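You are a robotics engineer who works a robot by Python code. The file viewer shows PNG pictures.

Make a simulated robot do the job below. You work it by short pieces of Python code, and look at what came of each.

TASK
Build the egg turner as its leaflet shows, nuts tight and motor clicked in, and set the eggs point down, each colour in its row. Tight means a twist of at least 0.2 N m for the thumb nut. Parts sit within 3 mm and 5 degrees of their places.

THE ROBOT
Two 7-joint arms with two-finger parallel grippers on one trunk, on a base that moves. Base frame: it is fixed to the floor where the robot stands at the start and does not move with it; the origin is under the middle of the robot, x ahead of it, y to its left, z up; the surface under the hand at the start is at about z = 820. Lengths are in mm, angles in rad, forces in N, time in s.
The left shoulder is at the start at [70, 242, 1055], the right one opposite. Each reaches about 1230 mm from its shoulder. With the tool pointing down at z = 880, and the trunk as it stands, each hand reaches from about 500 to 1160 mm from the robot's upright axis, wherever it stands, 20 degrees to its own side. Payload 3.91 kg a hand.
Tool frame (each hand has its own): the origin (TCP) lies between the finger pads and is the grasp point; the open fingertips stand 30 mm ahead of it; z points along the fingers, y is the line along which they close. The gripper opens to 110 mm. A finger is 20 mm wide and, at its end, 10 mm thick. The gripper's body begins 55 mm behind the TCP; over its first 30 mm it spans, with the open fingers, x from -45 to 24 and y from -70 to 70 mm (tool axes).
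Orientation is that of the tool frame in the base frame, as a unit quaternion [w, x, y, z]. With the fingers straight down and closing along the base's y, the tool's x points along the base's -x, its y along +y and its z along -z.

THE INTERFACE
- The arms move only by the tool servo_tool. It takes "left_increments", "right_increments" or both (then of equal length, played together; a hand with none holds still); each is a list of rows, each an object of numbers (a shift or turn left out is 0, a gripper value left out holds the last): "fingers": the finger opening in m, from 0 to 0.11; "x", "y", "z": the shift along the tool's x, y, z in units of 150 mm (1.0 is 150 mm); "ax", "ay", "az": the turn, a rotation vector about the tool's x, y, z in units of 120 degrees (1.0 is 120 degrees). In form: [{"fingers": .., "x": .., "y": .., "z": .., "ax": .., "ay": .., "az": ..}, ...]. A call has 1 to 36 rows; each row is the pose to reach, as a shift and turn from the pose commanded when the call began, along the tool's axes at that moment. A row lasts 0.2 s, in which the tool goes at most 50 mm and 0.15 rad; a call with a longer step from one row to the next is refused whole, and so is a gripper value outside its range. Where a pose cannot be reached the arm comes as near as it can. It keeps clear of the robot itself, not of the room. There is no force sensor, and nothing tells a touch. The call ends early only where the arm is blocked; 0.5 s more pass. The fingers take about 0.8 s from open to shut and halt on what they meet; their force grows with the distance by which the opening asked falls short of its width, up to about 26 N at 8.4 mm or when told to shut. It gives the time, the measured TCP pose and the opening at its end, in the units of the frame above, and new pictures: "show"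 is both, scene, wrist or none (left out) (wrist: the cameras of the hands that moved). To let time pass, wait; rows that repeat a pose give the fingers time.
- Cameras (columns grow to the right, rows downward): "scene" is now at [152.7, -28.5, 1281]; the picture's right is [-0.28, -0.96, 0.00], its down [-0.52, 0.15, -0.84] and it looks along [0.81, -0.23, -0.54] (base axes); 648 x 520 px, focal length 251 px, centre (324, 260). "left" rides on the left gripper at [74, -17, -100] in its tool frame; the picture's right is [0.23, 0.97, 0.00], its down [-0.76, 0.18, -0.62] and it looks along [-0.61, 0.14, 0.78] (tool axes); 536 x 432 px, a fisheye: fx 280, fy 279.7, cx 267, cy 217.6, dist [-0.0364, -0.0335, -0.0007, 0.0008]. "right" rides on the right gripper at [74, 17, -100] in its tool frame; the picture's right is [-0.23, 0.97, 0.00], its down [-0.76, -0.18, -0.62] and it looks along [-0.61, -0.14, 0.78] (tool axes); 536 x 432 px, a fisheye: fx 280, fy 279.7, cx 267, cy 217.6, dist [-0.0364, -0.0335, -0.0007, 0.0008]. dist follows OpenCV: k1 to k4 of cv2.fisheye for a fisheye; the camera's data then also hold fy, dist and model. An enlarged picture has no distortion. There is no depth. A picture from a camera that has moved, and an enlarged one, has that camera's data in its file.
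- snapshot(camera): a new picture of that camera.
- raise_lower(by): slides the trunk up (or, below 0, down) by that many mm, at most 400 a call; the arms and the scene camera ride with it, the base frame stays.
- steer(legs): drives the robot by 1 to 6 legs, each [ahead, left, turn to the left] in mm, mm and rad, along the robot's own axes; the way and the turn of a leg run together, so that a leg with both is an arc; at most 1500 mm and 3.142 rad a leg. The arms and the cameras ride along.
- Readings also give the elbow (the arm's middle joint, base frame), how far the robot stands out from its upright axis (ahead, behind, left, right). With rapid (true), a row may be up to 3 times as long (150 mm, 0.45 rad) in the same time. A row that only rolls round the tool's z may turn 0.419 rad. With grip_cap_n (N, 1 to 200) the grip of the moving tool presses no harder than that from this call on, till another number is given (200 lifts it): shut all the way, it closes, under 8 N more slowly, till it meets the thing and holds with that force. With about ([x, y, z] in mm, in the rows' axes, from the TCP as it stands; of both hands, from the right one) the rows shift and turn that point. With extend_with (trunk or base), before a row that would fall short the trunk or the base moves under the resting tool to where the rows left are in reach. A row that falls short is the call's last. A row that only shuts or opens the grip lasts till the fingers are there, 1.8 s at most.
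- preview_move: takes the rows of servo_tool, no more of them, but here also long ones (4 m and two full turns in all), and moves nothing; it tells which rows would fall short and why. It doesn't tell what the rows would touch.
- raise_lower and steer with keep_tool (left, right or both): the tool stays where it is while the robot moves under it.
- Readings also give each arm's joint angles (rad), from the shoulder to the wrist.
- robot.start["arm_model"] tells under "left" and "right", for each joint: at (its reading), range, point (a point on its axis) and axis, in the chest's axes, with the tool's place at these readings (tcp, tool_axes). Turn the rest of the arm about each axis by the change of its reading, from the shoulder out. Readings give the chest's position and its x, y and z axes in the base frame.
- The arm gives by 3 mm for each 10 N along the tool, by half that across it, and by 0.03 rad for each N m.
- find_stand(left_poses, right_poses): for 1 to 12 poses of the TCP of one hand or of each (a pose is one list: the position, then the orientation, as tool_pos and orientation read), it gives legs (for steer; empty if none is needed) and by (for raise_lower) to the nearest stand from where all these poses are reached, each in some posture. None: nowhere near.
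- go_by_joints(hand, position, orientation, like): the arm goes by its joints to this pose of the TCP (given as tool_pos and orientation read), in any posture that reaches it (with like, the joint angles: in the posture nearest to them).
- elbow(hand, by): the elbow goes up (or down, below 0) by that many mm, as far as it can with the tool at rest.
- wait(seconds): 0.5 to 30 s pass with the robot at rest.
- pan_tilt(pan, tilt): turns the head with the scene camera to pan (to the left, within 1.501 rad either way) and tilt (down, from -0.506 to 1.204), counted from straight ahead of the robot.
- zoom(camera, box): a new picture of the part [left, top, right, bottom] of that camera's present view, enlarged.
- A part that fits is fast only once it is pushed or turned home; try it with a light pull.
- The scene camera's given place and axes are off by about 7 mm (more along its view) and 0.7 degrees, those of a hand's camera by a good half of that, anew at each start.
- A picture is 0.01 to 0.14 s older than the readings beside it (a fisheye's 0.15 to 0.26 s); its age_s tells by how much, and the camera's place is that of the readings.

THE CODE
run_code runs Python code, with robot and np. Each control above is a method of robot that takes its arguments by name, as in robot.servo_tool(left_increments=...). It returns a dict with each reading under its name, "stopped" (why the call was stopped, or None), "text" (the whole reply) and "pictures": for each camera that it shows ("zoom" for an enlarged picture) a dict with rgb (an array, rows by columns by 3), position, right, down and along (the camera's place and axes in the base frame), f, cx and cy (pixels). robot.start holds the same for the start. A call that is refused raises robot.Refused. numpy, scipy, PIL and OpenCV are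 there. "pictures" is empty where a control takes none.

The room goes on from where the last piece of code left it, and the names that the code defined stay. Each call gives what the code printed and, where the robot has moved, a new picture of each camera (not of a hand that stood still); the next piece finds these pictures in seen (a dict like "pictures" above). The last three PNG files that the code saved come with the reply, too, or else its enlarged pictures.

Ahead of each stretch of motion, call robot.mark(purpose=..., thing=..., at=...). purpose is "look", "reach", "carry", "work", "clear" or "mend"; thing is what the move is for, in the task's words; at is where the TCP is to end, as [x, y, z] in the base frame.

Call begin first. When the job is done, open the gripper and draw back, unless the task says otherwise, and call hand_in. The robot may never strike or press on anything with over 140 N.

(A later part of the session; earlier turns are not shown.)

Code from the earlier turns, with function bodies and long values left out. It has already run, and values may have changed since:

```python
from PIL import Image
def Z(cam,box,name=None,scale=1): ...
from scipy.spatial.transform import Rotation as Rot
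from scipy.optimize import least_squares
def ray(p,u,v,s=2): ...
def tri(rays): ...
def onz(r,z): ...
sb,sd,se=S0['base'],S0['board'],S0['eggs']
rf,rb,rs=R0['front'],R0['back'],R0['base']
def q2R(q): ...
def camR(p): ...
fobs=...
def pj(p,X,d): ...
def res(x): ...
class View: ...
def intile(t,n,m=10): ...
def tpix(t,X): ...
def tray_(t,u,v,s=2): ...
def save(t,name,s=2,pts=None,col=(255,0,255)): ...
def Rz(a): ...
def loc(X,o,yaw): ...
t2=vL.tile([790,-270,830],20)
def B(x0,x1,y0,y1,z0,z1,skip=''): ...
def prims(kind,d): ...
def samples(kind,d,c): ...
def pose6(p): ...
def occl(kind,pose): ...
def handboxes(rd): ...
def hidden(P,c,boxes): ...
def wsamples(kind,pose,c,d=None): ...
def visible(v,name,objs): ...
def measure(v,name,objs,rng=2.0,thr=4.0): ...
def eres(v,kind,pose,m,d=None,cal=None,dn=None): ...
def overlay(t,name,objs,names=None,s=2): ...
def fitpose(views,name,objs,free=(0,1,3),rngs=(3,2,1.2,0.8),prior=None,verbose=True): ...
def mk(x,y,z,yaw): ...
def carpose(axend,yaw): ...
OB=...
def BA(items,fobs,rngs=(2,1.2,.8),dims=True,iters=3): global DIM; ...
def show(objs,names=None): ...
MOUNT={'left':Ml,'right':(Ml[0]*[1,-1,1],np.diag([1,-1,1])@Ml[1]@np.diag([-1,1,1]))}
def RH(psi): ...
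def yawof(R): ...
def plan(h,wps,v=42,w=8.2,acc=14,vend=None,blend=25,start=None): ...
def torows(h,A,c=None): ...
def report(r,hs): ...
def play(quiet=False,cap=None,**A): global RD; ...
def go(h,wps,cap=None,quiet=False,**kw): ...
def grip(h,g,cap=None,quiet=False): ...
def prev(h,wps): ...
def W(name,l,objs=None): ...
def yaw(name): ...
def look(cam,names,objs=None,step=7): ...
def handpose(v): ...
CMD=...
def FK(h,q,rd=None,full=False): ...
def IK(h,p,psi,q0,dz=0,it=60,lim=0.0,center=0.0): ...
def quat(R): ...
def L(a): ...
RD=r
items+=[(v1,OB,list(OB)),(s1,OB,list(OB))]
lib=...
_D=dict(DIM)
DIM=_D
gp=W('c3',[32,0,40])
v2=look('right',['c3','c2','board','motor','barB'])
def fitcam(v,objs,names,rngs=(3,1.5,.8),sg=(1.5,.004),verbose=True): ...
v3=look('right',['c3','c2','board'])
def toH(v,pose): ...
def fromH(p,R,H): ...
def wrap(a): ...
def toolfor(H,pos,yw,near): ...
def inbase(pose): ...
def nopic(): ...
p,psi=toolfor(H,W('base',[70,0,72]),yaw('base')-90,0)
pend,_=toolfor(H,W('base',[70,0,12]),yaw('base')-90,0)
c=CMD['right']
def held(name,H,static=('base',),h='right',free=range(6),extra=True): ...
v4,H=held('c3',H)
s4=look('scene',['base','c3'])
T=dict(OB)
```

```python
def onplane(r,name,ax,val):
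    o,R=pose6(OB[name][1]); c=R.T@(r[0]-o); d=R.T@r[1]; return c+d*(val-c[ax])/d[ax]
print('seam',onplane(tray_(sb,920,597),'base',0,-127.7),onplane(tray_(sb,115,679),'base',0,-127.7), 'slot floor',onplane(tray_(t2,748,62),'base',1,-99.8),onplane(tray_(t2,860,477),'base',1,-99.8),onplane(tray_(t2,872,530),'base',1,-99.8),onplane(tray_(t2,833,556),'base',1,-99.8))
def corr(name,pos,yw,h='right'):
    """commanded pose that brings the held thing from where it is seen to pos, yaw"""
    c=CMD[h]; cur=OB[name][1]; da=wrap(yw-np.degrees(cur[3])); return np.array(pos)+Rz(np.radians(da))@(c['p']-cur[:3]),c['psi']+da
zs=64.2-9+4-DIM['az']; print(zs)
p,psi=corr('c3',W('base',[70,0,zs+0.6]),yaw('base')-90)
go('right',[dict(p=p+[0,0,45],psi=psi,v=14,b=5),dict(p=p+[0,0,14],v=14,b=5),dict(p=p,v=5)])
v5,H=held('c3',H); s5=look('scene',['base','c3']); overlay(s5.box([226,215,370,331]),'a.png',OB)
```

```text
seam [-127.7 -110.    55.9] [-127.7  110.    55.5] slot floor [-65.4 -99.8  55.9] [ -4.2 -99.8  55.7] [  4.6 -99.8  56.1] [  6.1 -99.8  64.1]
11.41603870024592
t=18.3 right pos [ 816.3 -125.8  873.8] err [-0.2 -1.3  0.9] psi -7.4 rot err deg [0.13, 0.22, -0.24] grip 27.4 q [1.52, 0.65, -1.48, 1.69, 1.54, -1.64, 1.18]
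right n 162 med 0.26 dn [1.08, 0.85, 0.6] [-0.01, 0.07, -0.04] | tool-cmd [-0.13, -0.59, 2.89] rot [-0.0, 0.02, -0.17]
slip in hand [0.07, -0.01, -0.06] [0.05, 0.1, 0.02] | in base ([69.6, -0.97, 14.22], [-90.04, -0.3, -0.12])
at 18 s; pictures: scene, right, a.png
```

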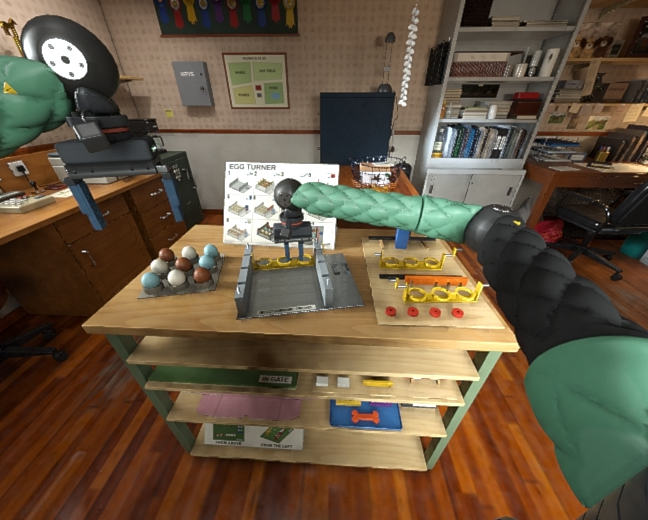

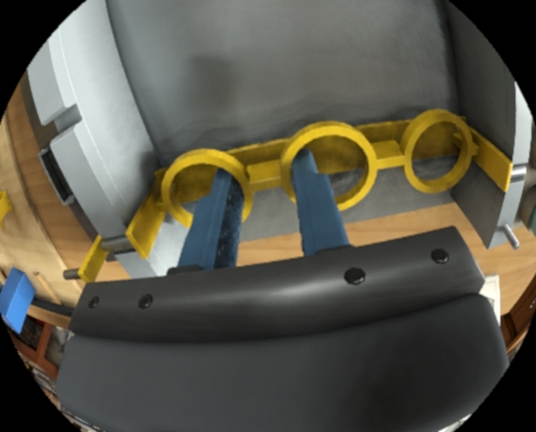

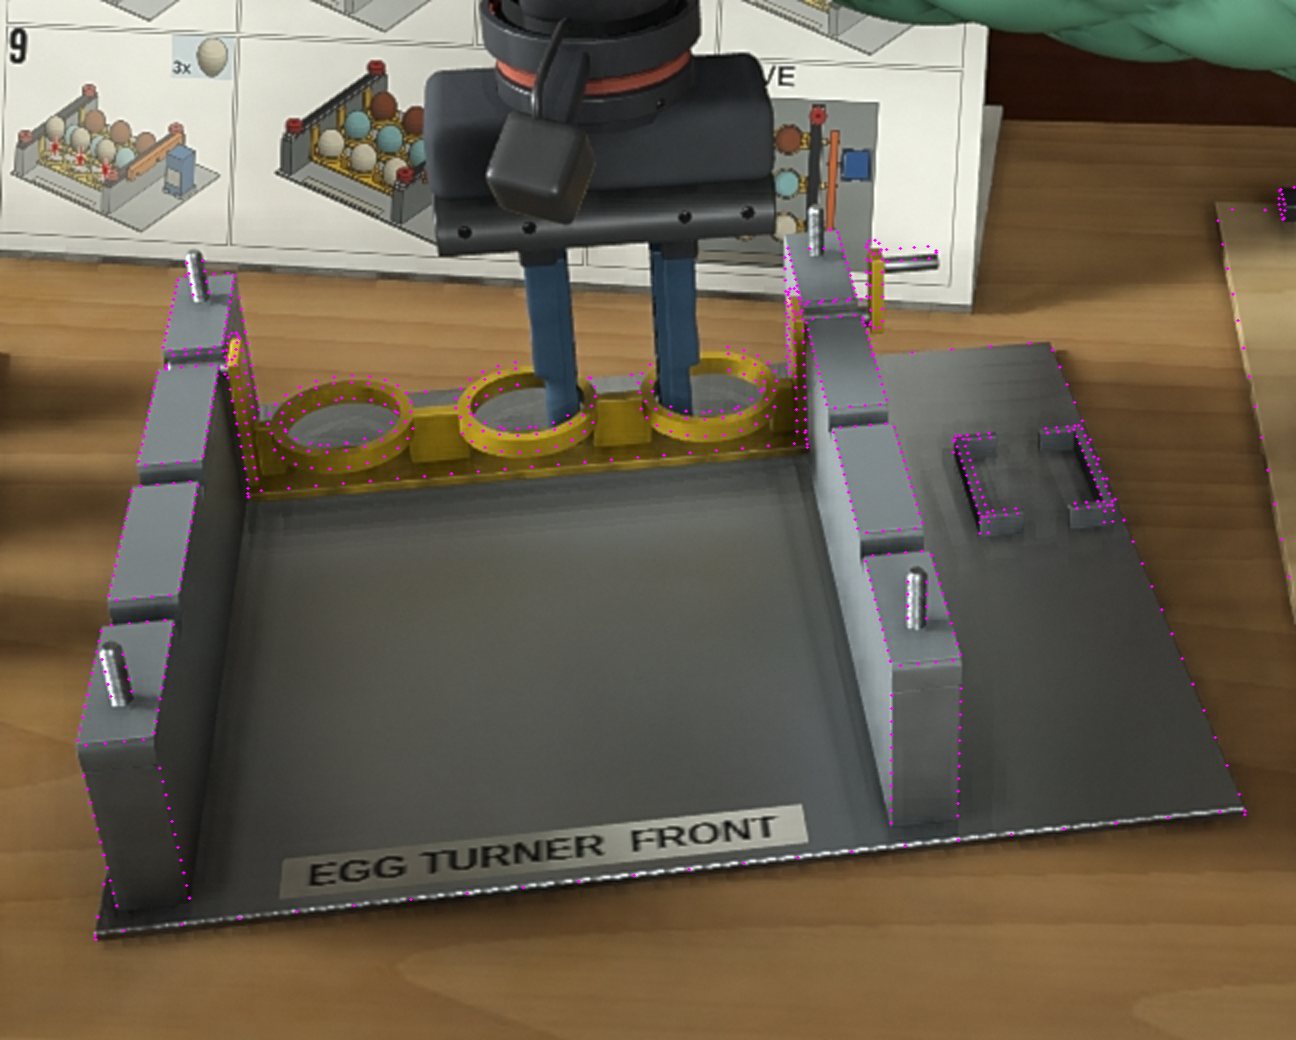

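```python
print(v5.full['age_s'],[t['age_s'] for t in v5.tiles][:3],s5.full['age_s'])
fitcam(s5,OB,['base']); T=dict(OB); fitpose([s5],'c3',T,free=(1,2,4),rngs=(3,2,1,.8)); print(inbase(T['c3'][1]))
v6,H=held('c3',H); print(v6.p0-v5.p0)
nopic()
```

```text
0.205 [0.205, 0.205, 0.205] 0.024
scene n 460 med 0.24 dn [-0.19, -0.55, 0.13] [-0.04, 0.01, -0.03]
c3 [820.6 -93.9 832.6] [-97.57, -0.14, -0.12] n [326] med 0.27
([69.67, -1.44, 11.96], [-90.04, -0.14, -0.12])
right n 162 med 0.25 dn [1.09, 0.84, 0.6] [-0.01, 0.07, -0.04] | tool-cmd [-0.13, -0.59, 2.89] rot [-0.0, 0.02, -0.17]
slip in hand [0.0, -0.0, -0.01] [0.0, 0.02, 0.0] | in base ([69.6, -0.97, 14.23], [-90.04, -0.3, -0.14])
[0. 0. 0.]
at 18 s; pictures: n.png
```

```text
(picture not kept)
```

```python
def settle():
    global RD
    RD=robot.wait(seconds=0.5); return RD
def rows_grip(h,gs,p=None,psi=None):
    c=CMD[h]; return np.array([np.r_[c['p'] if p is None else p,c['psi'] if psi is None else psi,g] for g in gs])
def after(A): return dict(p=A[-1,:3].copy(),psi=A[-1,3],g=A[-1,4])
c=CMD['right']; p=c['p']+Rz(OB['base'][1][3])@[0.2,1.2,0]
robot.mark(purpose='clear',thing='back egg carrier',at=L(p+[0,0,45]))
A=rows_grip('right',[18,26,34,42],p); A=np.vstack([A,plan('right',[dict(dz=45,g=44,v=18)],start=after(A),vend=18)]); play(right=A,quiet=True)
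gp=W('c2',[32,0,40])+[0,0.8,0]; robot.mark(purpose='reach',thing='middle egg carrier',at=L(gp))
go('right',[dict(p=np.r_[p[:2],965],b=30),dict(p=np.r_[gp[:2],965],psi=yaw('c2')+90,b=40),dict(p=gp+[0,0,25],b=5),dict(p=gp,v=12)])
OB['c3']=('car',np.r_[W('base',[70,0,12]),np.radians(yaw('base')-90),0,0])
s6=look('scene',['base','c3']); fitcam(s6,OB,['base']); fitpose([s6],'c3',OB,free=(0,1,3,5),verbose=False); print('c3',inbase(OB['c3'][1]))
v=look('right',['c2','board','barA']); fitcam(v,OB,['c2','barA','board']); nopic()
```

```text
t=25.2 right pos [ 700.  -509.9  865.8] err [-0.1  0.6 -0.8] psi -18.1 rot err deg [0.0, 0.0, -0.17] grip 43.6 q [1.48, 1.29, -1.44, 1.88, 1.55, -1.61, 0.9]
scene n 471 med 0.24 dn [-0.09, -0.36, 0.28] [-0.03, 0.0, -0.01]
c3 ([69.37, 0.37, 12.0], [-90.0, 0.0, 0.07])
right n 377 med 0.28 dn [-0.69, 0.12, 3.29] [-0.02, 0.16, -0.01] | tool-cmd [-0.5, -1.73, 0.7] rot [0.12, -0.14, -0.13]
at 25 s; pictures: scene, right, n.png
```

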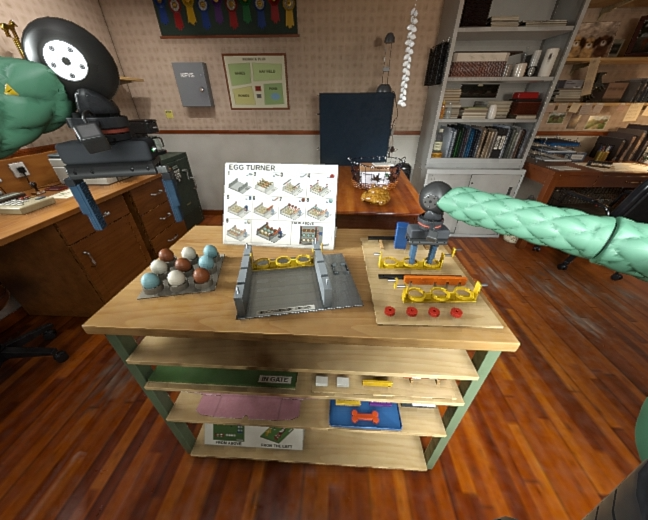

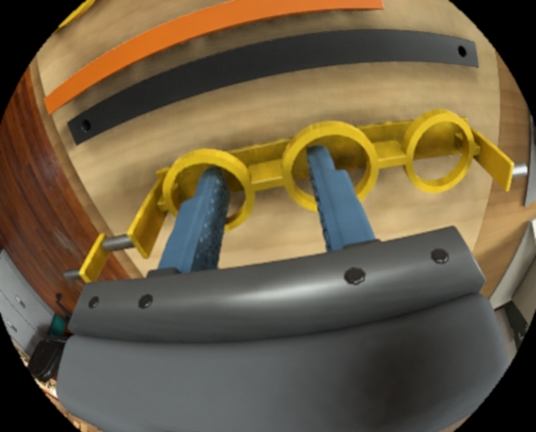

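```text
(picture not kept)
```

```python
play(right=rows_grip('right',(38,33,29,24,18)))
v=look('right',['c2','board','barA']); fitcam(v,OB,['barA','board']); fitpose([v],'c2',OB,free=range(6)); H=toH(v,OB['c2'][1]); print(H[0])
assert 25<RD['right_gripper_width']<30
p,psi=toolfor(H,W('base',[0,0,72]),yaw('base')-90,0); pend,_=toolfor(H,W('base',[0,0,12]),yaw('base')-90,0)
robot.mark(purpose='carry',thing='middle egg carrier',at=L(pend))
c=CMD['right']
go('right',[dict(dz=25,v=16,b=10),dict(p=np.r_[c['p'][:2],975],b=35),dict(p=np.r_[p[:2],975],psi=psi,b=30),dict(p=p,v=20)])
v,H=held('c2',H,('base','c3')); s=look('scene',['base','c2']); fitcam(s,OB,['base']); T=dict(OB); fitpose([s],'c2',T,free=(1,2),rngs=(2,1,.8),verbose=False); print(inbase(T['c2'][1])); nopic()
```

```text
t=27.2 right pos [ 699.2 -511.8  866.5] err [-0.9 -1.3 -0.1] psi -18.1 rot err deg [0.24, 0.08, -0.28] grip 27.5 q [1.48, 1.29, -1.44, 1.88, 1.56, -1.61, 0.9]
right n 102 med 0.29 dn [2.2, -0.36, 2.02] [0.01, 0.06, 0.04] | tool-cmd [0.87, -0.15, 0.92] rot [0.17, -0.1, -0.12]
c2 [ 711.1 -480.2  826.6] [-108.23, -0.06, -0.29] n [270] med 0.27
[-0.1 32.  41.1]
t=31.5 right pos [ 747.7 -115.6  934.9] err [ 0.3 -0.5  1.2] psi -7.6 rot err deg [0.12, 0.11, -0.01] grip 27.7 q [1.58, 0.69, -1.44, 1.86, 1.61, -1.69, 1.3]
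right n 365 med 0.35 dn [0.96, 0.14, 0.05] [0.0, -0.02, 0.12] | tool-cmd [-0.4, 0.03, 1.44] rot [0.21, -0.11, 0.03]
slip in hand [-0.08, -0.02, 0.04] [-0.0, 0.01, -0.05] | in base ([-0.28, 0.12, 73.52], [-89.92, -0.03, -0.26])
scene n 428 med 0.24 dn [-0.17, -0.52, 0.16] [-0.04, 0.01, -0.03]
([-0.2, -0.48, 72.92], [-89.92, -0.03, -0.26])
at 32 s; pictures: scene, right, n.png
```

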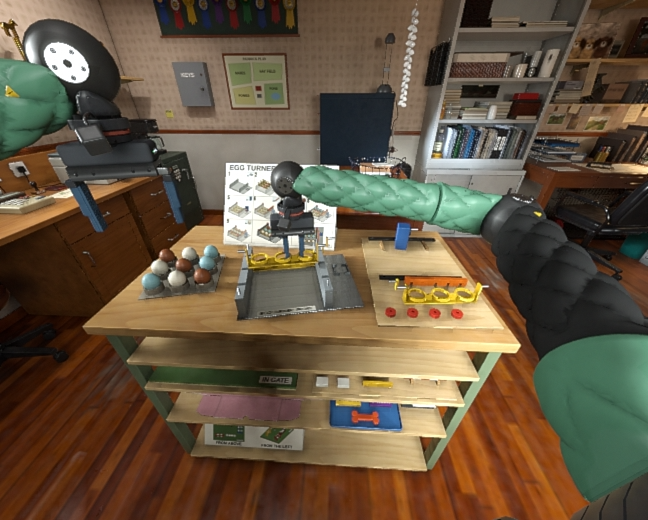

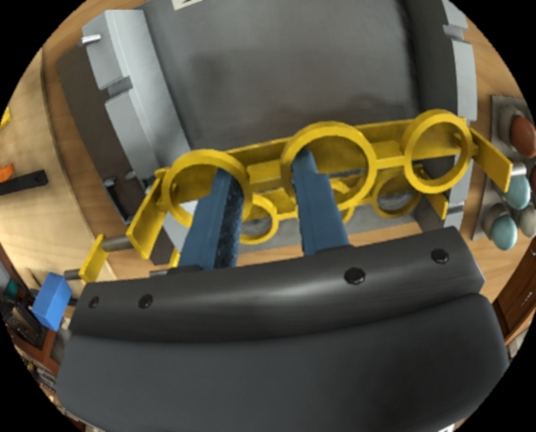

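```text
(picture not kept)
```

```python
OB['c2']=T['c2']
p,psi=corr('c2',W('base',[0,0.5,12.3]),yaw('base')-90)
go('right',[dict(p=p+[0,0,45],psi=psi,v=14,b=5),dict(p=p+[0,0,14],v=14,b=5),dict(p=p,v=5)])
def seated(name,x):
    OB[name]=('car',np.r_[W('base',[x,0,12]),np.radians(yaw('base')-90),0,0])
    s=look('scene',['base',name]); fitcam(s,OB,['base'],verbose=False); fitpose([s],name,OB,free=(1,2,3,4),verbose=False); b=inbase(OB[name][1]); print(name,b); return b,s
b,s=seated('c2',0); assert abs(b[0][2]-12)<1.5
c=CMD['right']; p=c['p']+Rz(OB['base'][1][3])@[0,-b[0][1]*.7,0]
def release(thing,p,g0,g1,dz=45,h='right'):
    robot.mark(purpose='clear',thing=thing,at=L(p+[0,0,dz]))
    A=rows_grip(h,np.linspace(g0,g1,4),p); A=np.vstack([A,plan(h,[dict(dz=dz,v=18)],start=after(A))]); play(quiet=True,**{h:A})
release('middle egg carrier',p,22,44)
gp=W('c1',[32,0,40])+[0,0.5,0]; robot.mark(purpose='reach',thing='front egg carrier',at=L(gp))
go('right',[dict(p=np.r_[p[:2],965],b=30),dict(p=np.r_[gp[:2],965],psi=yaw('c1')-90,b=40),dict(p=gp+[0,0,25],b=5),dict(p=gp,v=12)])
b,s=seated('c2',0)
v=look('right',['c1','board','nut2','nut3','link']); fitcam(v,OB,['c1','nut2','nut3','board']); print(handpose(v)[0]-W('c1',[32,0,41])); nopic()
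```

```text
t=33.4 right pos [ 748.2 -114.4  873.3] err [ 0.5 -0.3  0.2] psi -7.6 rot err deg [0.12, 0.11, -0.04] grip 27.7 q [1.55, 0.7, -1.5, 1.87, 1.56, -1.63, 1.3]
c2 ([-0.14, 1.09, 13.14], [-90.1, -0.06, 0.0])
t=40.3 right pos [ 559.2 -438.2  865.7] err [-0.4  0.6 -1. ] psi -15.0 rot err deg [0.0, 0.0, 0.17] grip 43.3 q [1.48, 1.43, -1.44, 2.24, 1.58, -1.6, 1.07]
c2 ([0.0, -0.04, 12.02], [-90.29, -0.24, 0.0])
right n 368 med 0.25 dn [0.36, -1.24, 1.9] [-0.02, 0.12, 0.14] | tool-cmd [-0.44, -1.09, 0.6] rot [0.02, -0.23, 0.06]
[-0.4 -0.6 -0.4]
at 40 s; pictures: scene, right, n.png
```

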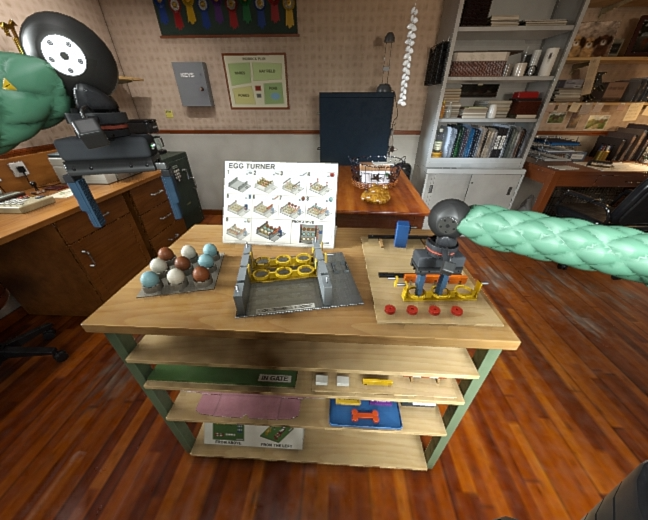

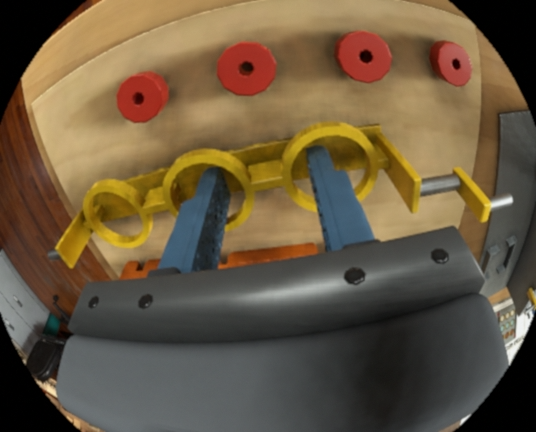

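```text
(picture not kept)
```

```python
play(right=rows_grip('right',(38,33,29,24,18)))
v=look('right',['c1','board','nut2','nut3','nut1','nut4']); fitcam(v,OB,['nut1','nut2','nut3','nut4','board']); fitpose([v],'c1',OB,free=range(6)); H=toH(v,OB['c1'][1]); print(H[0])
assert 25<RD['right_gripper_width']<30
p,psi=toolfor(H,W('base',[-70,0,72]),yaw('base')-90,170); pend,_=toolfor(H,W('base',[-70,0,12]),yaw('base')-90,170)
c=CMD['right']
wps=[dict(dz=25,v=16,b=10),dict(p=np.r_[c['p'][:2],975],b=35),dict(p=np.r_[p[:2],975],psi=psi,b=25),dict(p=p,v=20)]
A=plan('right',wps); pr=robot.preview_move(right_increments=torows('right',A[::2])); print(len(A),pr['text']); assert 'every row' in pr['text']
robot.mark(purpose='carry',thing='front egg carrier',at=L(pend))
play(right=A)
v,H=held('c1',H,('base','c2')); s=look('scene',['base','c1']); fitcam(s,OB,['base']); T=dict(OB); fitpose([s],'c1',T,free=(1,2),rngs=(2,1,.8),verbose=False); print(inbase(T['c1'][1])); nopic()
```

```text
t=41.6 right pos [ 559.9 -438.7  867.5] err [0.3 0.1 0.8] psi -15.0 rot err deg [0.16, 0.33, 0.06] grip 27.5 q [1.48, 1.43, -1.44, 2.24, 1.58, -1.6, 1.07]
right n 193 med 0.38 dn [0.51, -0.51, 1.31] [-0.0, 0.06, 0.11] | tool-cmd [0.5, -0.45, 1.23] rot [0.25, 0.06, 0.07]
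c1 [ 551.9 -470.1  826.6] [75.06, -0.06, -0.04] n [260] med 0.25
[ -0.1 -32.1  41.2]
29 every row is in reach
t=48.4 right pos [ 678.4 -108.7  933.7] err [ 0.2 -2.6 -0.2] psi 172.5 rot err deg [-0.01, -0.11, -0.28] grip 27.6 q [1.54, 0.72, -1.36, 2.02, 1.62, -1.74, -1.7]
right n 574 med 0.42 dn [-3.25, -0.79, 0.08] [0.12, -0.05, 0.31] | tool-cmd [0.48, 1.23, 0.84] rot [-0.19, -0.1, -0.41]
slip in hand [0.1, 0.04, -0.08] [0.06, -0.04, 0.02] | in base ([-69.27, 1.12, 72.82], [-90.43, 0.04, -0.08])
scene n 386 med 0.26 dn [-0.15, -0.37, 0.18] [-0.02, 0.01, -0.04]
([-69.06, -0.46, 73.01], [-90.43, 0.04, -0.08])
at 48 s; pictures: scene, right, n.png
```

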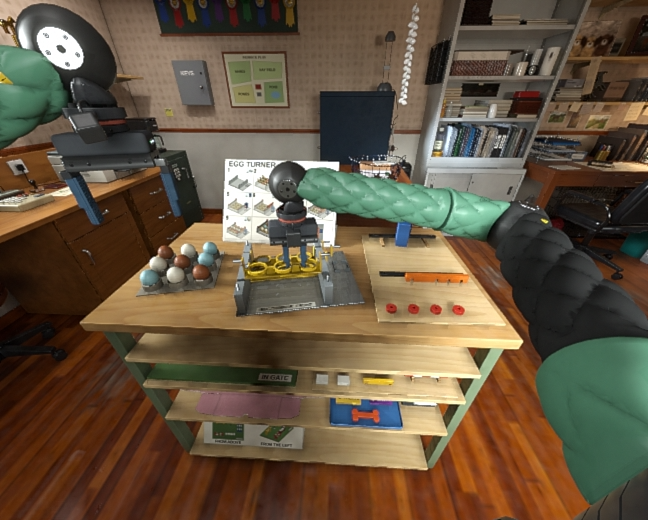

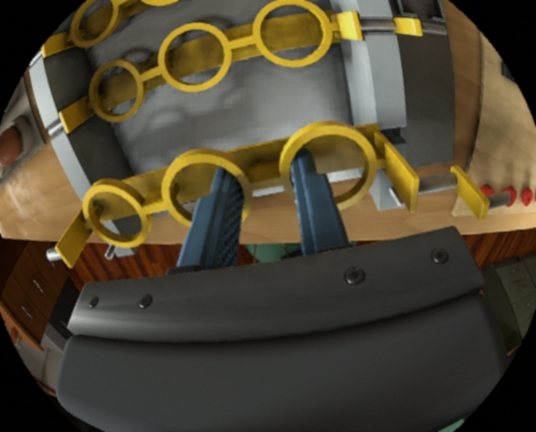

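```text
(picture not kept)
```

```python
report(settle(),['right']); print(RD['chest position'])
v,H=held('c1',H,('base','c2')); s=look('scene',['base','c1']); fitcam(s,OB,['base']); T=dict(OB); fitpose([s],'c1',T,free=(1,2),rngs=(2,1,.8),verbose=False); print(inbase(T['c1'][1])); nopic()
v7,s7=v,s
```

```text
t=48.9 right pos [ 678.4 -108.6  933.6] err [ 0.2 -2.5 -0.3] psi 172.5 rot err deg [-0.01, -0.11, -0.28] grip 27.6 q [1.54, 0.72, -1.36, 2.02, 1.62, -1.74, -1.7]
[9.9, 0.2, 1044.4]
right n 570 med 0.39 dn [-1.72, -1.18, 0.08] [0.1, -0.09, 0.32] | tool-cmd [0.19, -0.04, 0.55] rot [-0.18, -0.07, -0.44]
slip in hand [0.02, 0.02, -0.02] [0.0, 0.04, 0.01] | in base ([-69.38, -0.2, 72.56], [-90.47, 0.06, -0.08])
scene n 387 med 0.27 dn [-0.21, -0.43, 0.18] [-0.03, 0.01, -0.04]
([-69.37, -0.3, 73.15], [-90.47, 0.06, -0.08])
at 49 s; pictures: scene, n.png
```

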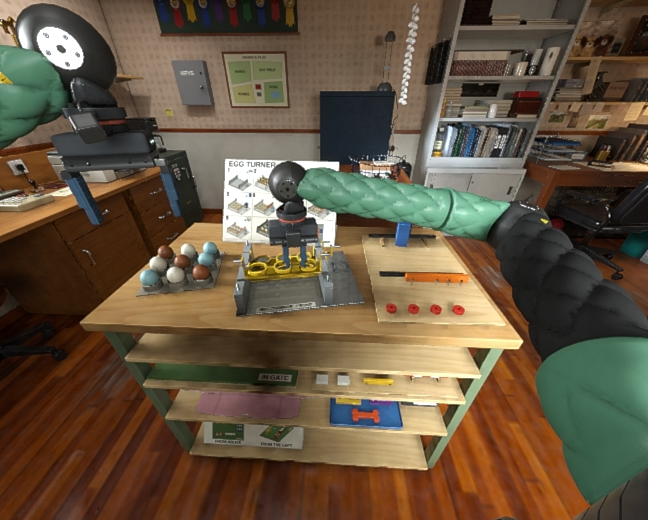

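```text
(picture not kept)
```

```python
OB['c1'][1][2]+=0.3
p,psi=corr('c1',W('base',[-70,0,12.0]),yaw('base')-90)
go('right',[dict(p=p+[0,0,45],psi=psi,v=14,b=5),dict(p=p+[0,0,14],v=14,b=5),dict(p=p,v=5)])
b,s=seated('c1',-70)
# gaps round the bars, for the next grasp
oa=OB['barA'][1]; print('link from barA',loc(OB['link'][1][:3],oa[:3],oa[3]),'motor from barB',loc(OB['motor'][1][:3],OB['barB'][1][:3],OB['barB'][1][3]))
for k,(u,v_) in {'stickL_front':(372,612),'stickR_front':(754,643)}.items(): print(k,loc(onz(tray_(rb,u,v_),834.7),OB['barB'][1][:3],OB['barB'][1][3]))
print({k:round(float(DIM[k]),2) for k in 'bl bw bh bp br su sv sr ll lw lh ma mb mh'.split()})
t=s.box([365,225,485,321]); overlay(t,'a.png',OB,['barA','barB','link','motor'])
```

```text
t=50.7 right pos [ 678.4 -105.8  872.5] err [ 0.5  0.  -0.5] psi 172.9 rot err deg [-0.11, 0.01, -0.17] grip 27.6 q [1.47, 0.72, -1.41, 2.03, 1.53, -1.69, -1.72]
c1 ([-70.01, 0.11, 11.79], [-89.8, -0.03, 0.0])
link from barA [ 33.8 -25.8   0. ] motor from barB [-12.2 -41.6  -8.1]
stickL_front [ 78.5 -69.7  -0.1]
stickR_front [-79.5 -66.9  -0.1]
{'bl': 125.02, 'bw': 8.94, 'bh': 7.28, 'bp': 110.19, 'br': 3.51, 'su': 110.09, 'sv': 109.78, 'sr': 2.73, 'll': 87.97, 'lw': 5.7, 'lh': 23.84, 'ma': 21.03, 'mb': 19.7, 'mh': 86.74}
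at 51 s; pictures: scene, right, a.png
```

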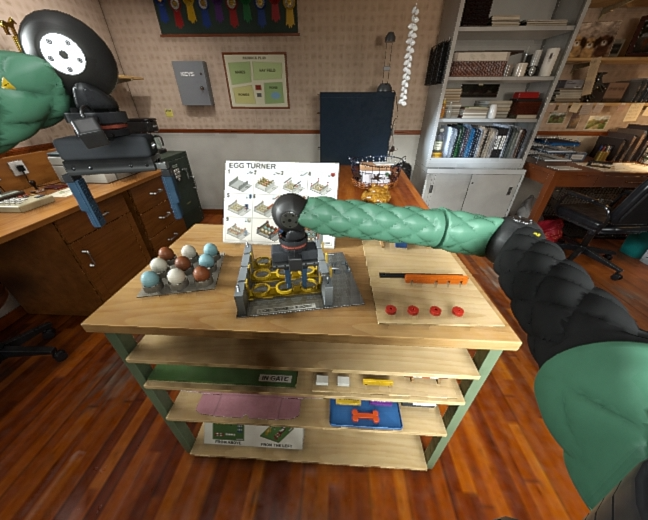

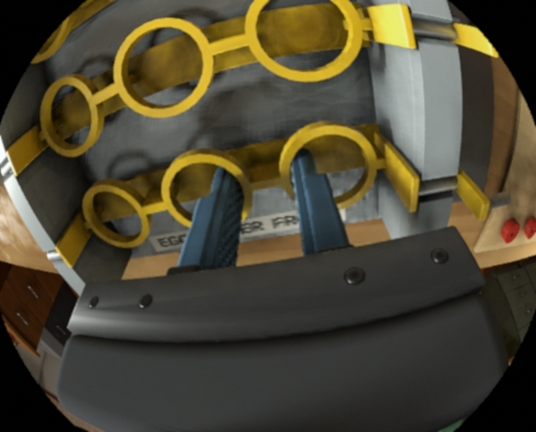

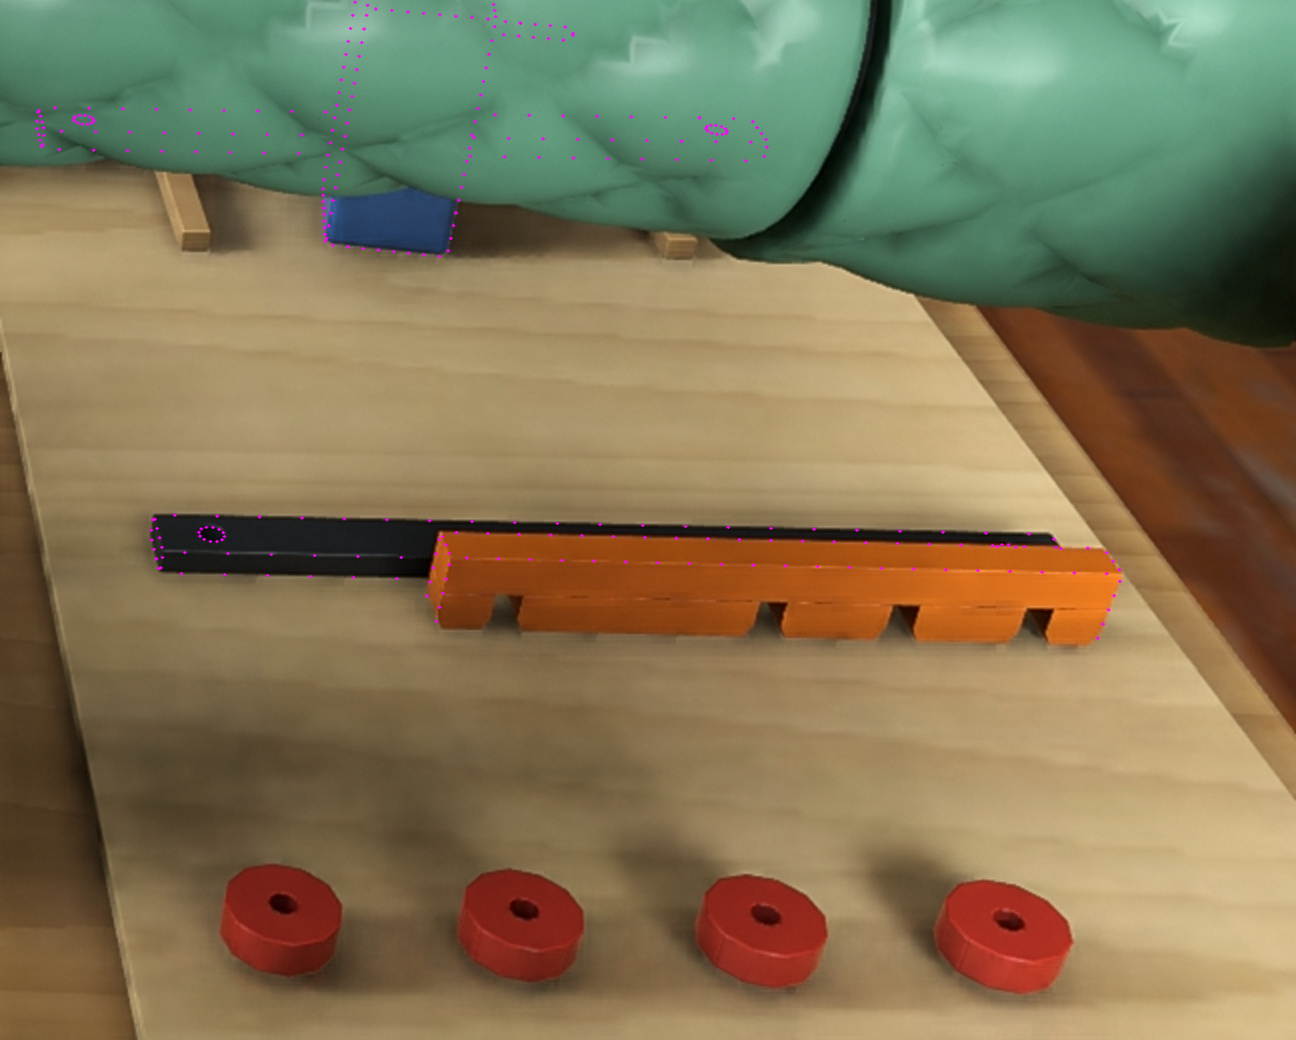

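```python
_hb=handboxes
def handboxes(rd):
    out=_hb(rd)
    for h in('left','right'):
        o=np.array(rd[h+'_tool_pos']);R=q2R(rd[h+'_orientation']); w=o+R@[0,0,-190]; e=np.array(rd[h+'_elbow']); d=e-w; l=np.linalg.norm(d); d/=l
        u=np.cross(d,[0,0,1]);u/=np.linalg.norm(u); Rb=np.c_[d,u,np.cross(d,u)]
        out+=[((w+e)/2,Rb,np.array([l/2,55,55.])),(o+R@[84,17 if h=='right' else -17,-118],R,np.array([22,22,12.]))][:1]
    return out
BIAS={'right':np.array([0,-.3,.6]),'left':np.zeros(3)}
def look(cam,names,objs=None,step=7):
    objs=objs or OB; v=View(cam,RD); pts=[]
    if cam!='scene':
        c=CMD[cam]; R=RH(c['psi']); v.given=(v.p0,v.R0)
        if np.linalg.norm(c['p']+R@MOUNT[cam][0]-v.p0)<6: v.p0=c['p']+BIAS[cam]+R@MOUNT[cam][0]; v.R0=R@MOUNT[cam][1]
    for k in names:
        P,T,K=visible(v,k,objs); pts+=list(P[K][::step])
    v.cover(pts); return v
c=CMD['right']; p=c['p'].copy()
release('front egg carrier',p,22,44)
gp=W('barA',[-69,0,32.3])-BIAS['right']; robot.mark(purpose='reach',thing='first black bar',at=L(gp))
go('right',[dict(p=np.r_[p[:2],965],b=30),dict(p=np.r_[gp[:2],955],psi=yaw('barA')+180,g=36,b=30),dict(p=gp+[0,0,30],v=20)])
settle()
b,s=seated('c1',-70)
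v8=look('right',['barA','board','link','nut1','nut2','nut3','base']); fitcam(v8,OB,['barA','board','link','base']); print(loc(handpose(v8)[0],OB['barA'][1][:3],OB['barA'][1][3]))
overlay(v8.box([110,20,450,290]),'a.png',OB,['barA','link'])
```

```text
t=57.8 right pos [ 671.5 -412.7  887. ] err [ 0.7  0.9 -1.3] psi 71.6 rot err deg [0.03, 0.16, 0.3] grip 35.9 q [1.46, 1.22, -1.37, 2.02, 1.57, -1.67, -0.46]
c1 ([-70.03, 0.23, 11.82], [-89.84, -0.09, 0.0])
right n 89 med 0.30 dn [-1.2, 0.84, 0.36] [0.06, 0.38, -0.1] | tool-cmd [0.71, 0.16, 0.76] rot [0.07, 0.23, 0.32]
[-69.7   0.5  62.5]
at 58 s; pictures: scene, right, a.png
```

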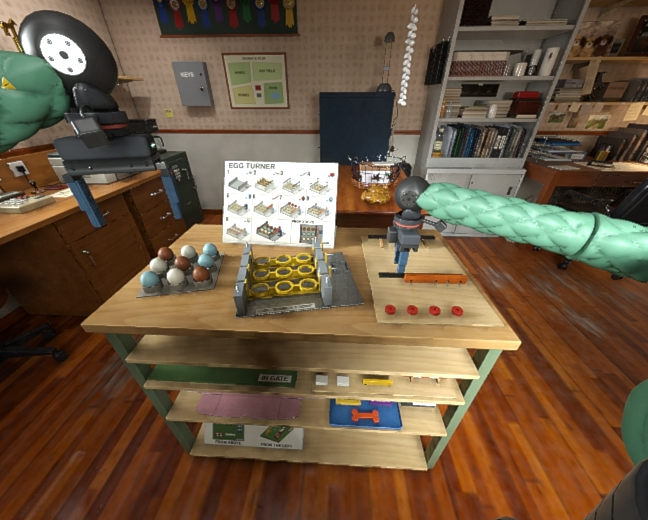

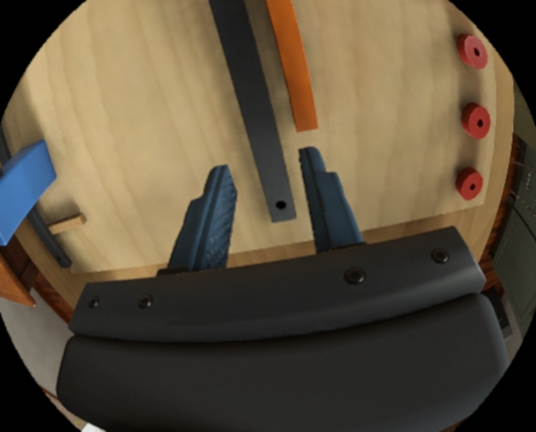

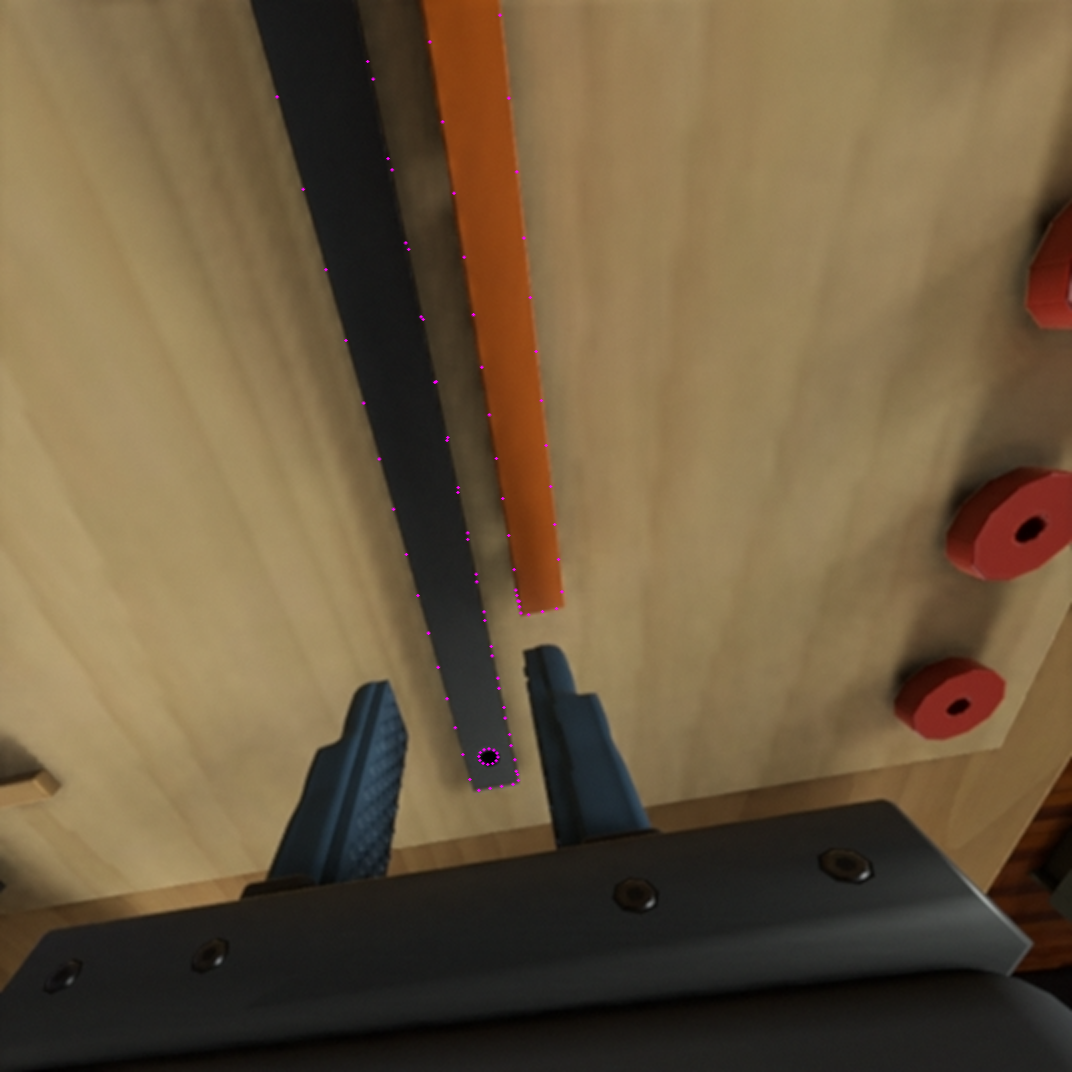

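```python
fitcam(v8,OB,['barA','board','link','nut1','nut2','nut3'])
e=loc(handpose(v8)[0],OB['barA'][1][:3],OB['barA'][1][3]); print(e)
c=CMD['right']; p=c['p']+Rz(OB['barA'][1][3])@[0,-e[1],32.3-e[2]]
A=plan('right',[dict(p=p,psi=c['psi']-0.2,g=30,v=10)]); A=np.vstack([A,rows_grip('right',(25,21,17,12,6),A[-1,:3],A[-1,3])]); play(right=A)
v9=look('right',['barA','board','link','nut1','nut2','nut3']); fitcam(v9,OB,['board','link','nut1','nut2','nut3']); s9=look('scene',['barA','board','link','nut1','nut2','nut3','nut4','base']); fitcam(s9,OB,['board','link','nut1','nut2','nut3','nut4','base'])
show(OB,['barA']); fitpose([v9,s9],'barA',OB,free=(0,1,3)); H=toH(v9,OB['barA'][1]); print(H[0],np.degrees(fromH(np.zeros(3),RH(0),H)[3:]))
overlay(v9.tile(W('barA',[-100,0,8]),50),'a.png',OB,['barA'])
```

```text
right n 244 med 0.37 dn [-1.36, 0.75, 0.35] [0.04, 0.41, -0.06] | tool-cmd [0.78, 0.06, 0.74] rot [0.11, 0.26, 0.3]
[-69.6   0.6  62.4]
t=61.0 right pos [ 670.  -412.9  858.4] err [-0.2  0.5  0.2] psi 71.4 rot err deg [0.19, 0.13, -0.07] grip 16.8 q [1.46, 1.23, -1.43, 2.02, 1.56, -1.62, -0.46]
right n 145 med 0.39 dn [-0.56, 0.45, -1.08] [-0.22, 0.1, 0.05] | tool-cmd [0.32, -0.43, 2.02] rot [0.24, -0.02, 0.03]
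scene n 759 med 0.27 dn [-0.08, -0.34, 0.07] [-0.03, 0.0, 0.0]
barA [649.01, -479.36, 826.65] [-108.37, 0.0, 0.0]
barA [ 648.6 -479.4  826.6] [-108.49, 0.0, 0.0] n [25, 52] med 0.26
[69.3 -0.2 33.3] [-179.9   -0.2    0.1]
at 61 s; pictures: scene, right, a.png
```

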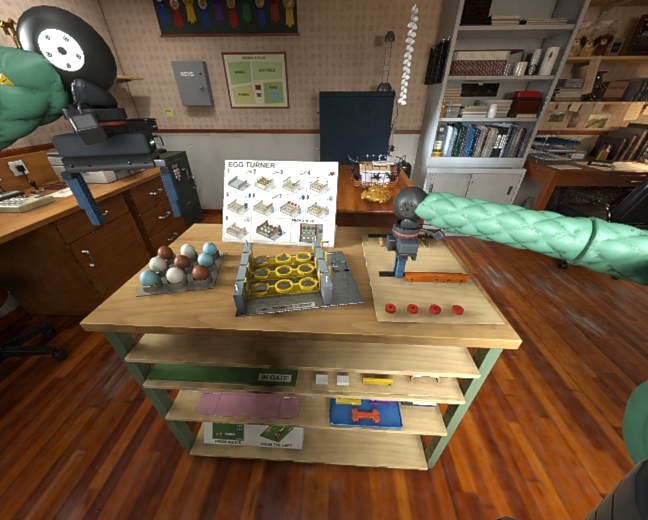

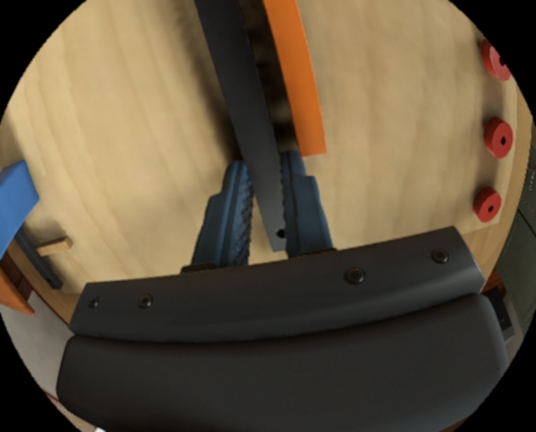

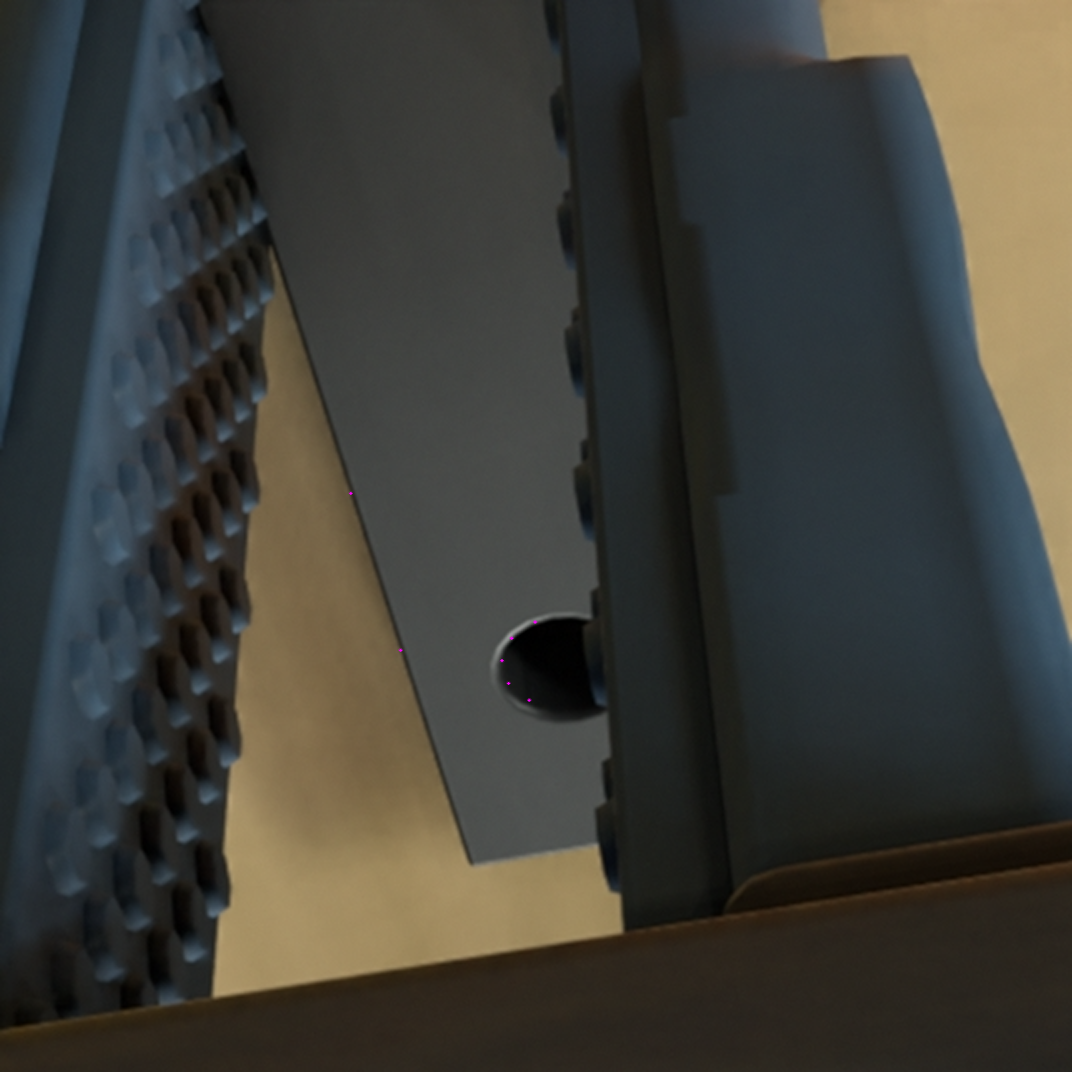

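```python
p,psi=toolfor(H,W('base',[0,110,87]),yaw('base')+180,0); pend,_=toolfor(H,W('base',[0,110,64.2]),yaw('base')+180,0); print(p,psi)
robot.mark(purpose='carry',thing='first black bar',at=L(pend))
go('right',[dict(dz=35,v=12)])
c=CMD['right']; OB['barA']=('bar',fromH(c['p']+BIAS['right'],RH(c['psi']),H))
s=look('scene',['barA','board','link','nut1','nut2','nut3','nut4']); fitcam(s,OB,['board','link','nut1','nut2','nut3','nut4']); T=dict(OB); show(OB,['barA']); fitpose([s],'barA',T,free=(1,2,4),rngs=(5,3,1.5,.8))
overlay(s.box([365,225,485,321]),'a.png',T,['barA'])
```

```text
[834.8  16.7 940.9] -7.592412402178525
t=62.3 right pos [ 670.2 -413.3  893.2] err [ 0.   0.1 -0. ] psi 71.4 rot err deg [0.19, 0.13, -0.07] grip 16.8 q [1.5, 1.23, -1.39, 2.02, 1.59, -1.67, -0.46]
scene n 309 med 0.26 dn [0.23, 0.16, -0.13] [0.03, -0.02, 0.02]
barA [648.26, -479.38, 860.52] [-108.51, -0.24, 0.05]
barA [ 648.3 -480.4  861.1] [-108.51, 0.03, 0.05] n [98] med 0.24
at 62 s; pictures: scene, right, a.png
```

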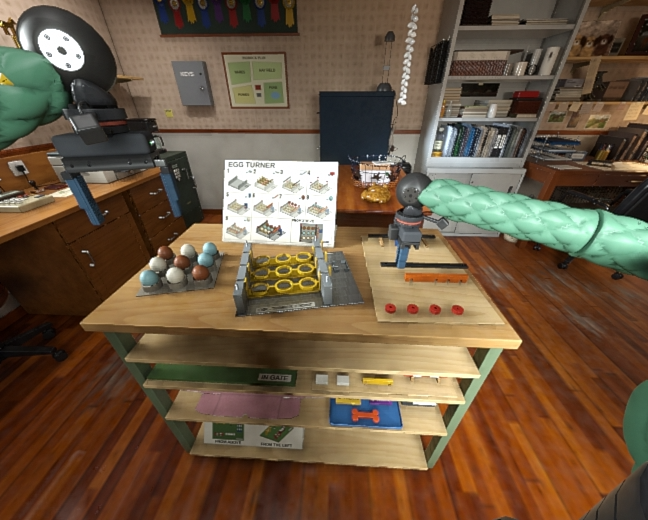

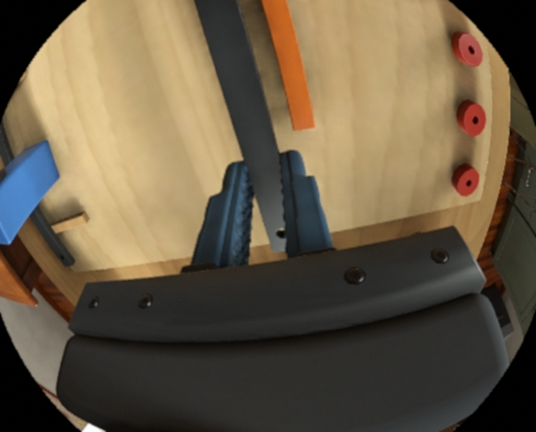

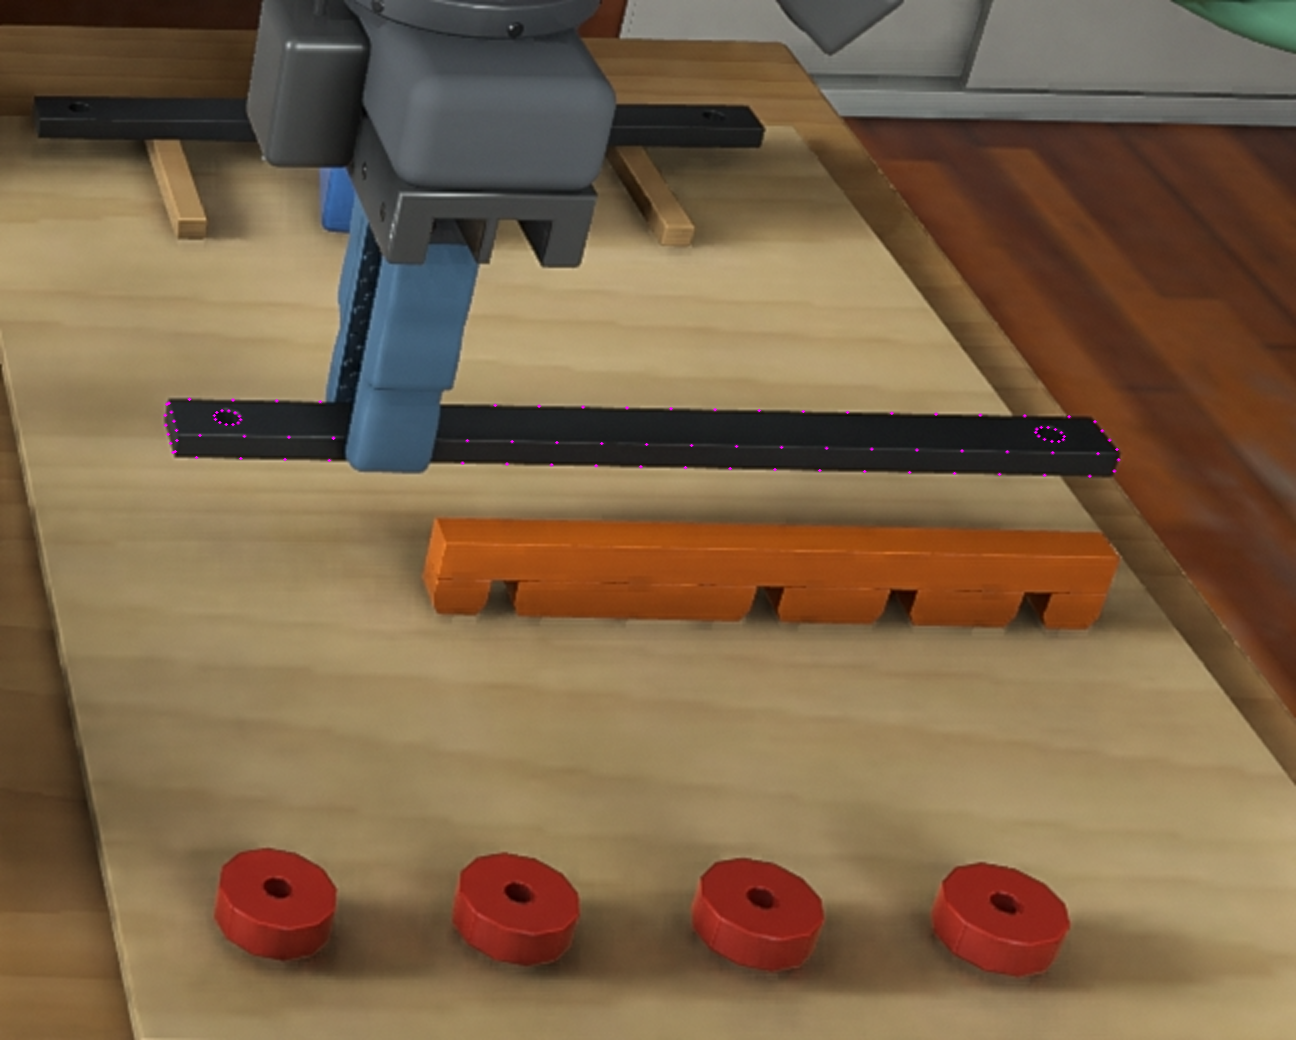

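```python
c=CMD['right']; p=p-BIAS['right']+[0,0,1]
go('right',[dict(p=np.r_[c['p'][:2],970],b=35),dict(p=np.r_[p[:2],970],psi=psi,b=20),dict(p=p,v=12)],v=40)
settle()
def multi(name,H,static,cams=('right','scene','left'),free=range(6),prior=(1,1,1,.006,.006,.006),h='right'):
    c=CMD[h]; OB[name]=(OB[name][0],fromH(c['p']+BIAS[h],RH(c['psi']),H)); vs=[]
    for cam in cams:
        v=look(cam,[name]+list(static),step=5); fitcam(v,OB,static); vs.append(v)
        if cam==h: OB[name]=(OB[name][0],fromH(*handpose(v),H))
    print('by grip',inbase(OB[name][1])); fitpose(vs,name,OB,free=free,rngs=(2,1.2,.8),prior=prior); print('by sight',inbase(OB[name][1])); return vs
def holes(name):
    for a in(1,-1): print(' hole',loc(W(name,[a*110,0,0]),OB['base'][1][:3],OB['base'][1][3]).round(2).tolist())
vs=multi('barA',H,('base','c1','c2','c3')); holes('barA')
overlay(vs[1].tile(W('base',[0,110,75]),45),'a.png',OB,['barA','base']); overlay(vs[2].tile(W('base',[-100,110,80]),22),'b.png',OB,['barA','base'])
```

```text
t=66.9 right pos [834.   16.1 940.9] err [-0.8 -0.9 -0.4] psi -7.6 rot err deg [0.12, 0.11, 0.25] grip 16.8 q [1.59, 0.4, -1.44, 1.53, 1.58, -1.71, 1.27]
right n 874 med 0.39 dn [0.21, -0.29, 0.0] [-0.16, 0.01, -0.06] | tool-cmd [0.14, -0.1, 0.64] rot [-0.09, -0.14, 0.06]
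scene n 1433 med 0.25 dn [-0.16, -0.7, -0.01] [-0.05, 0.01, -0.02]
left n 981 med 0.31 dn [2.07, 0.56, -0.08] [-0.01, 0.06, 0.09] | tool-cmd [-0.11, 2.25, 0.42] rot [0.11, 0.01, -0.03]
by grip ([0.2, 110.11, 87.85], [-179.94, -0.09, 0.12])
barA [766.4  25.8 909.4] [172.57, -0.22, -0.95] n [31, 77, 36] med 0.27
by sight ([0.28, 110.19, 88.79], [-179.89, -0.22, -0.95])
 hole [-109.72, 109.98, 89.21]
 hole [110.28, 110.39, 88.37]
at 67 s; pictures: scene, right, a.png, b.png
```

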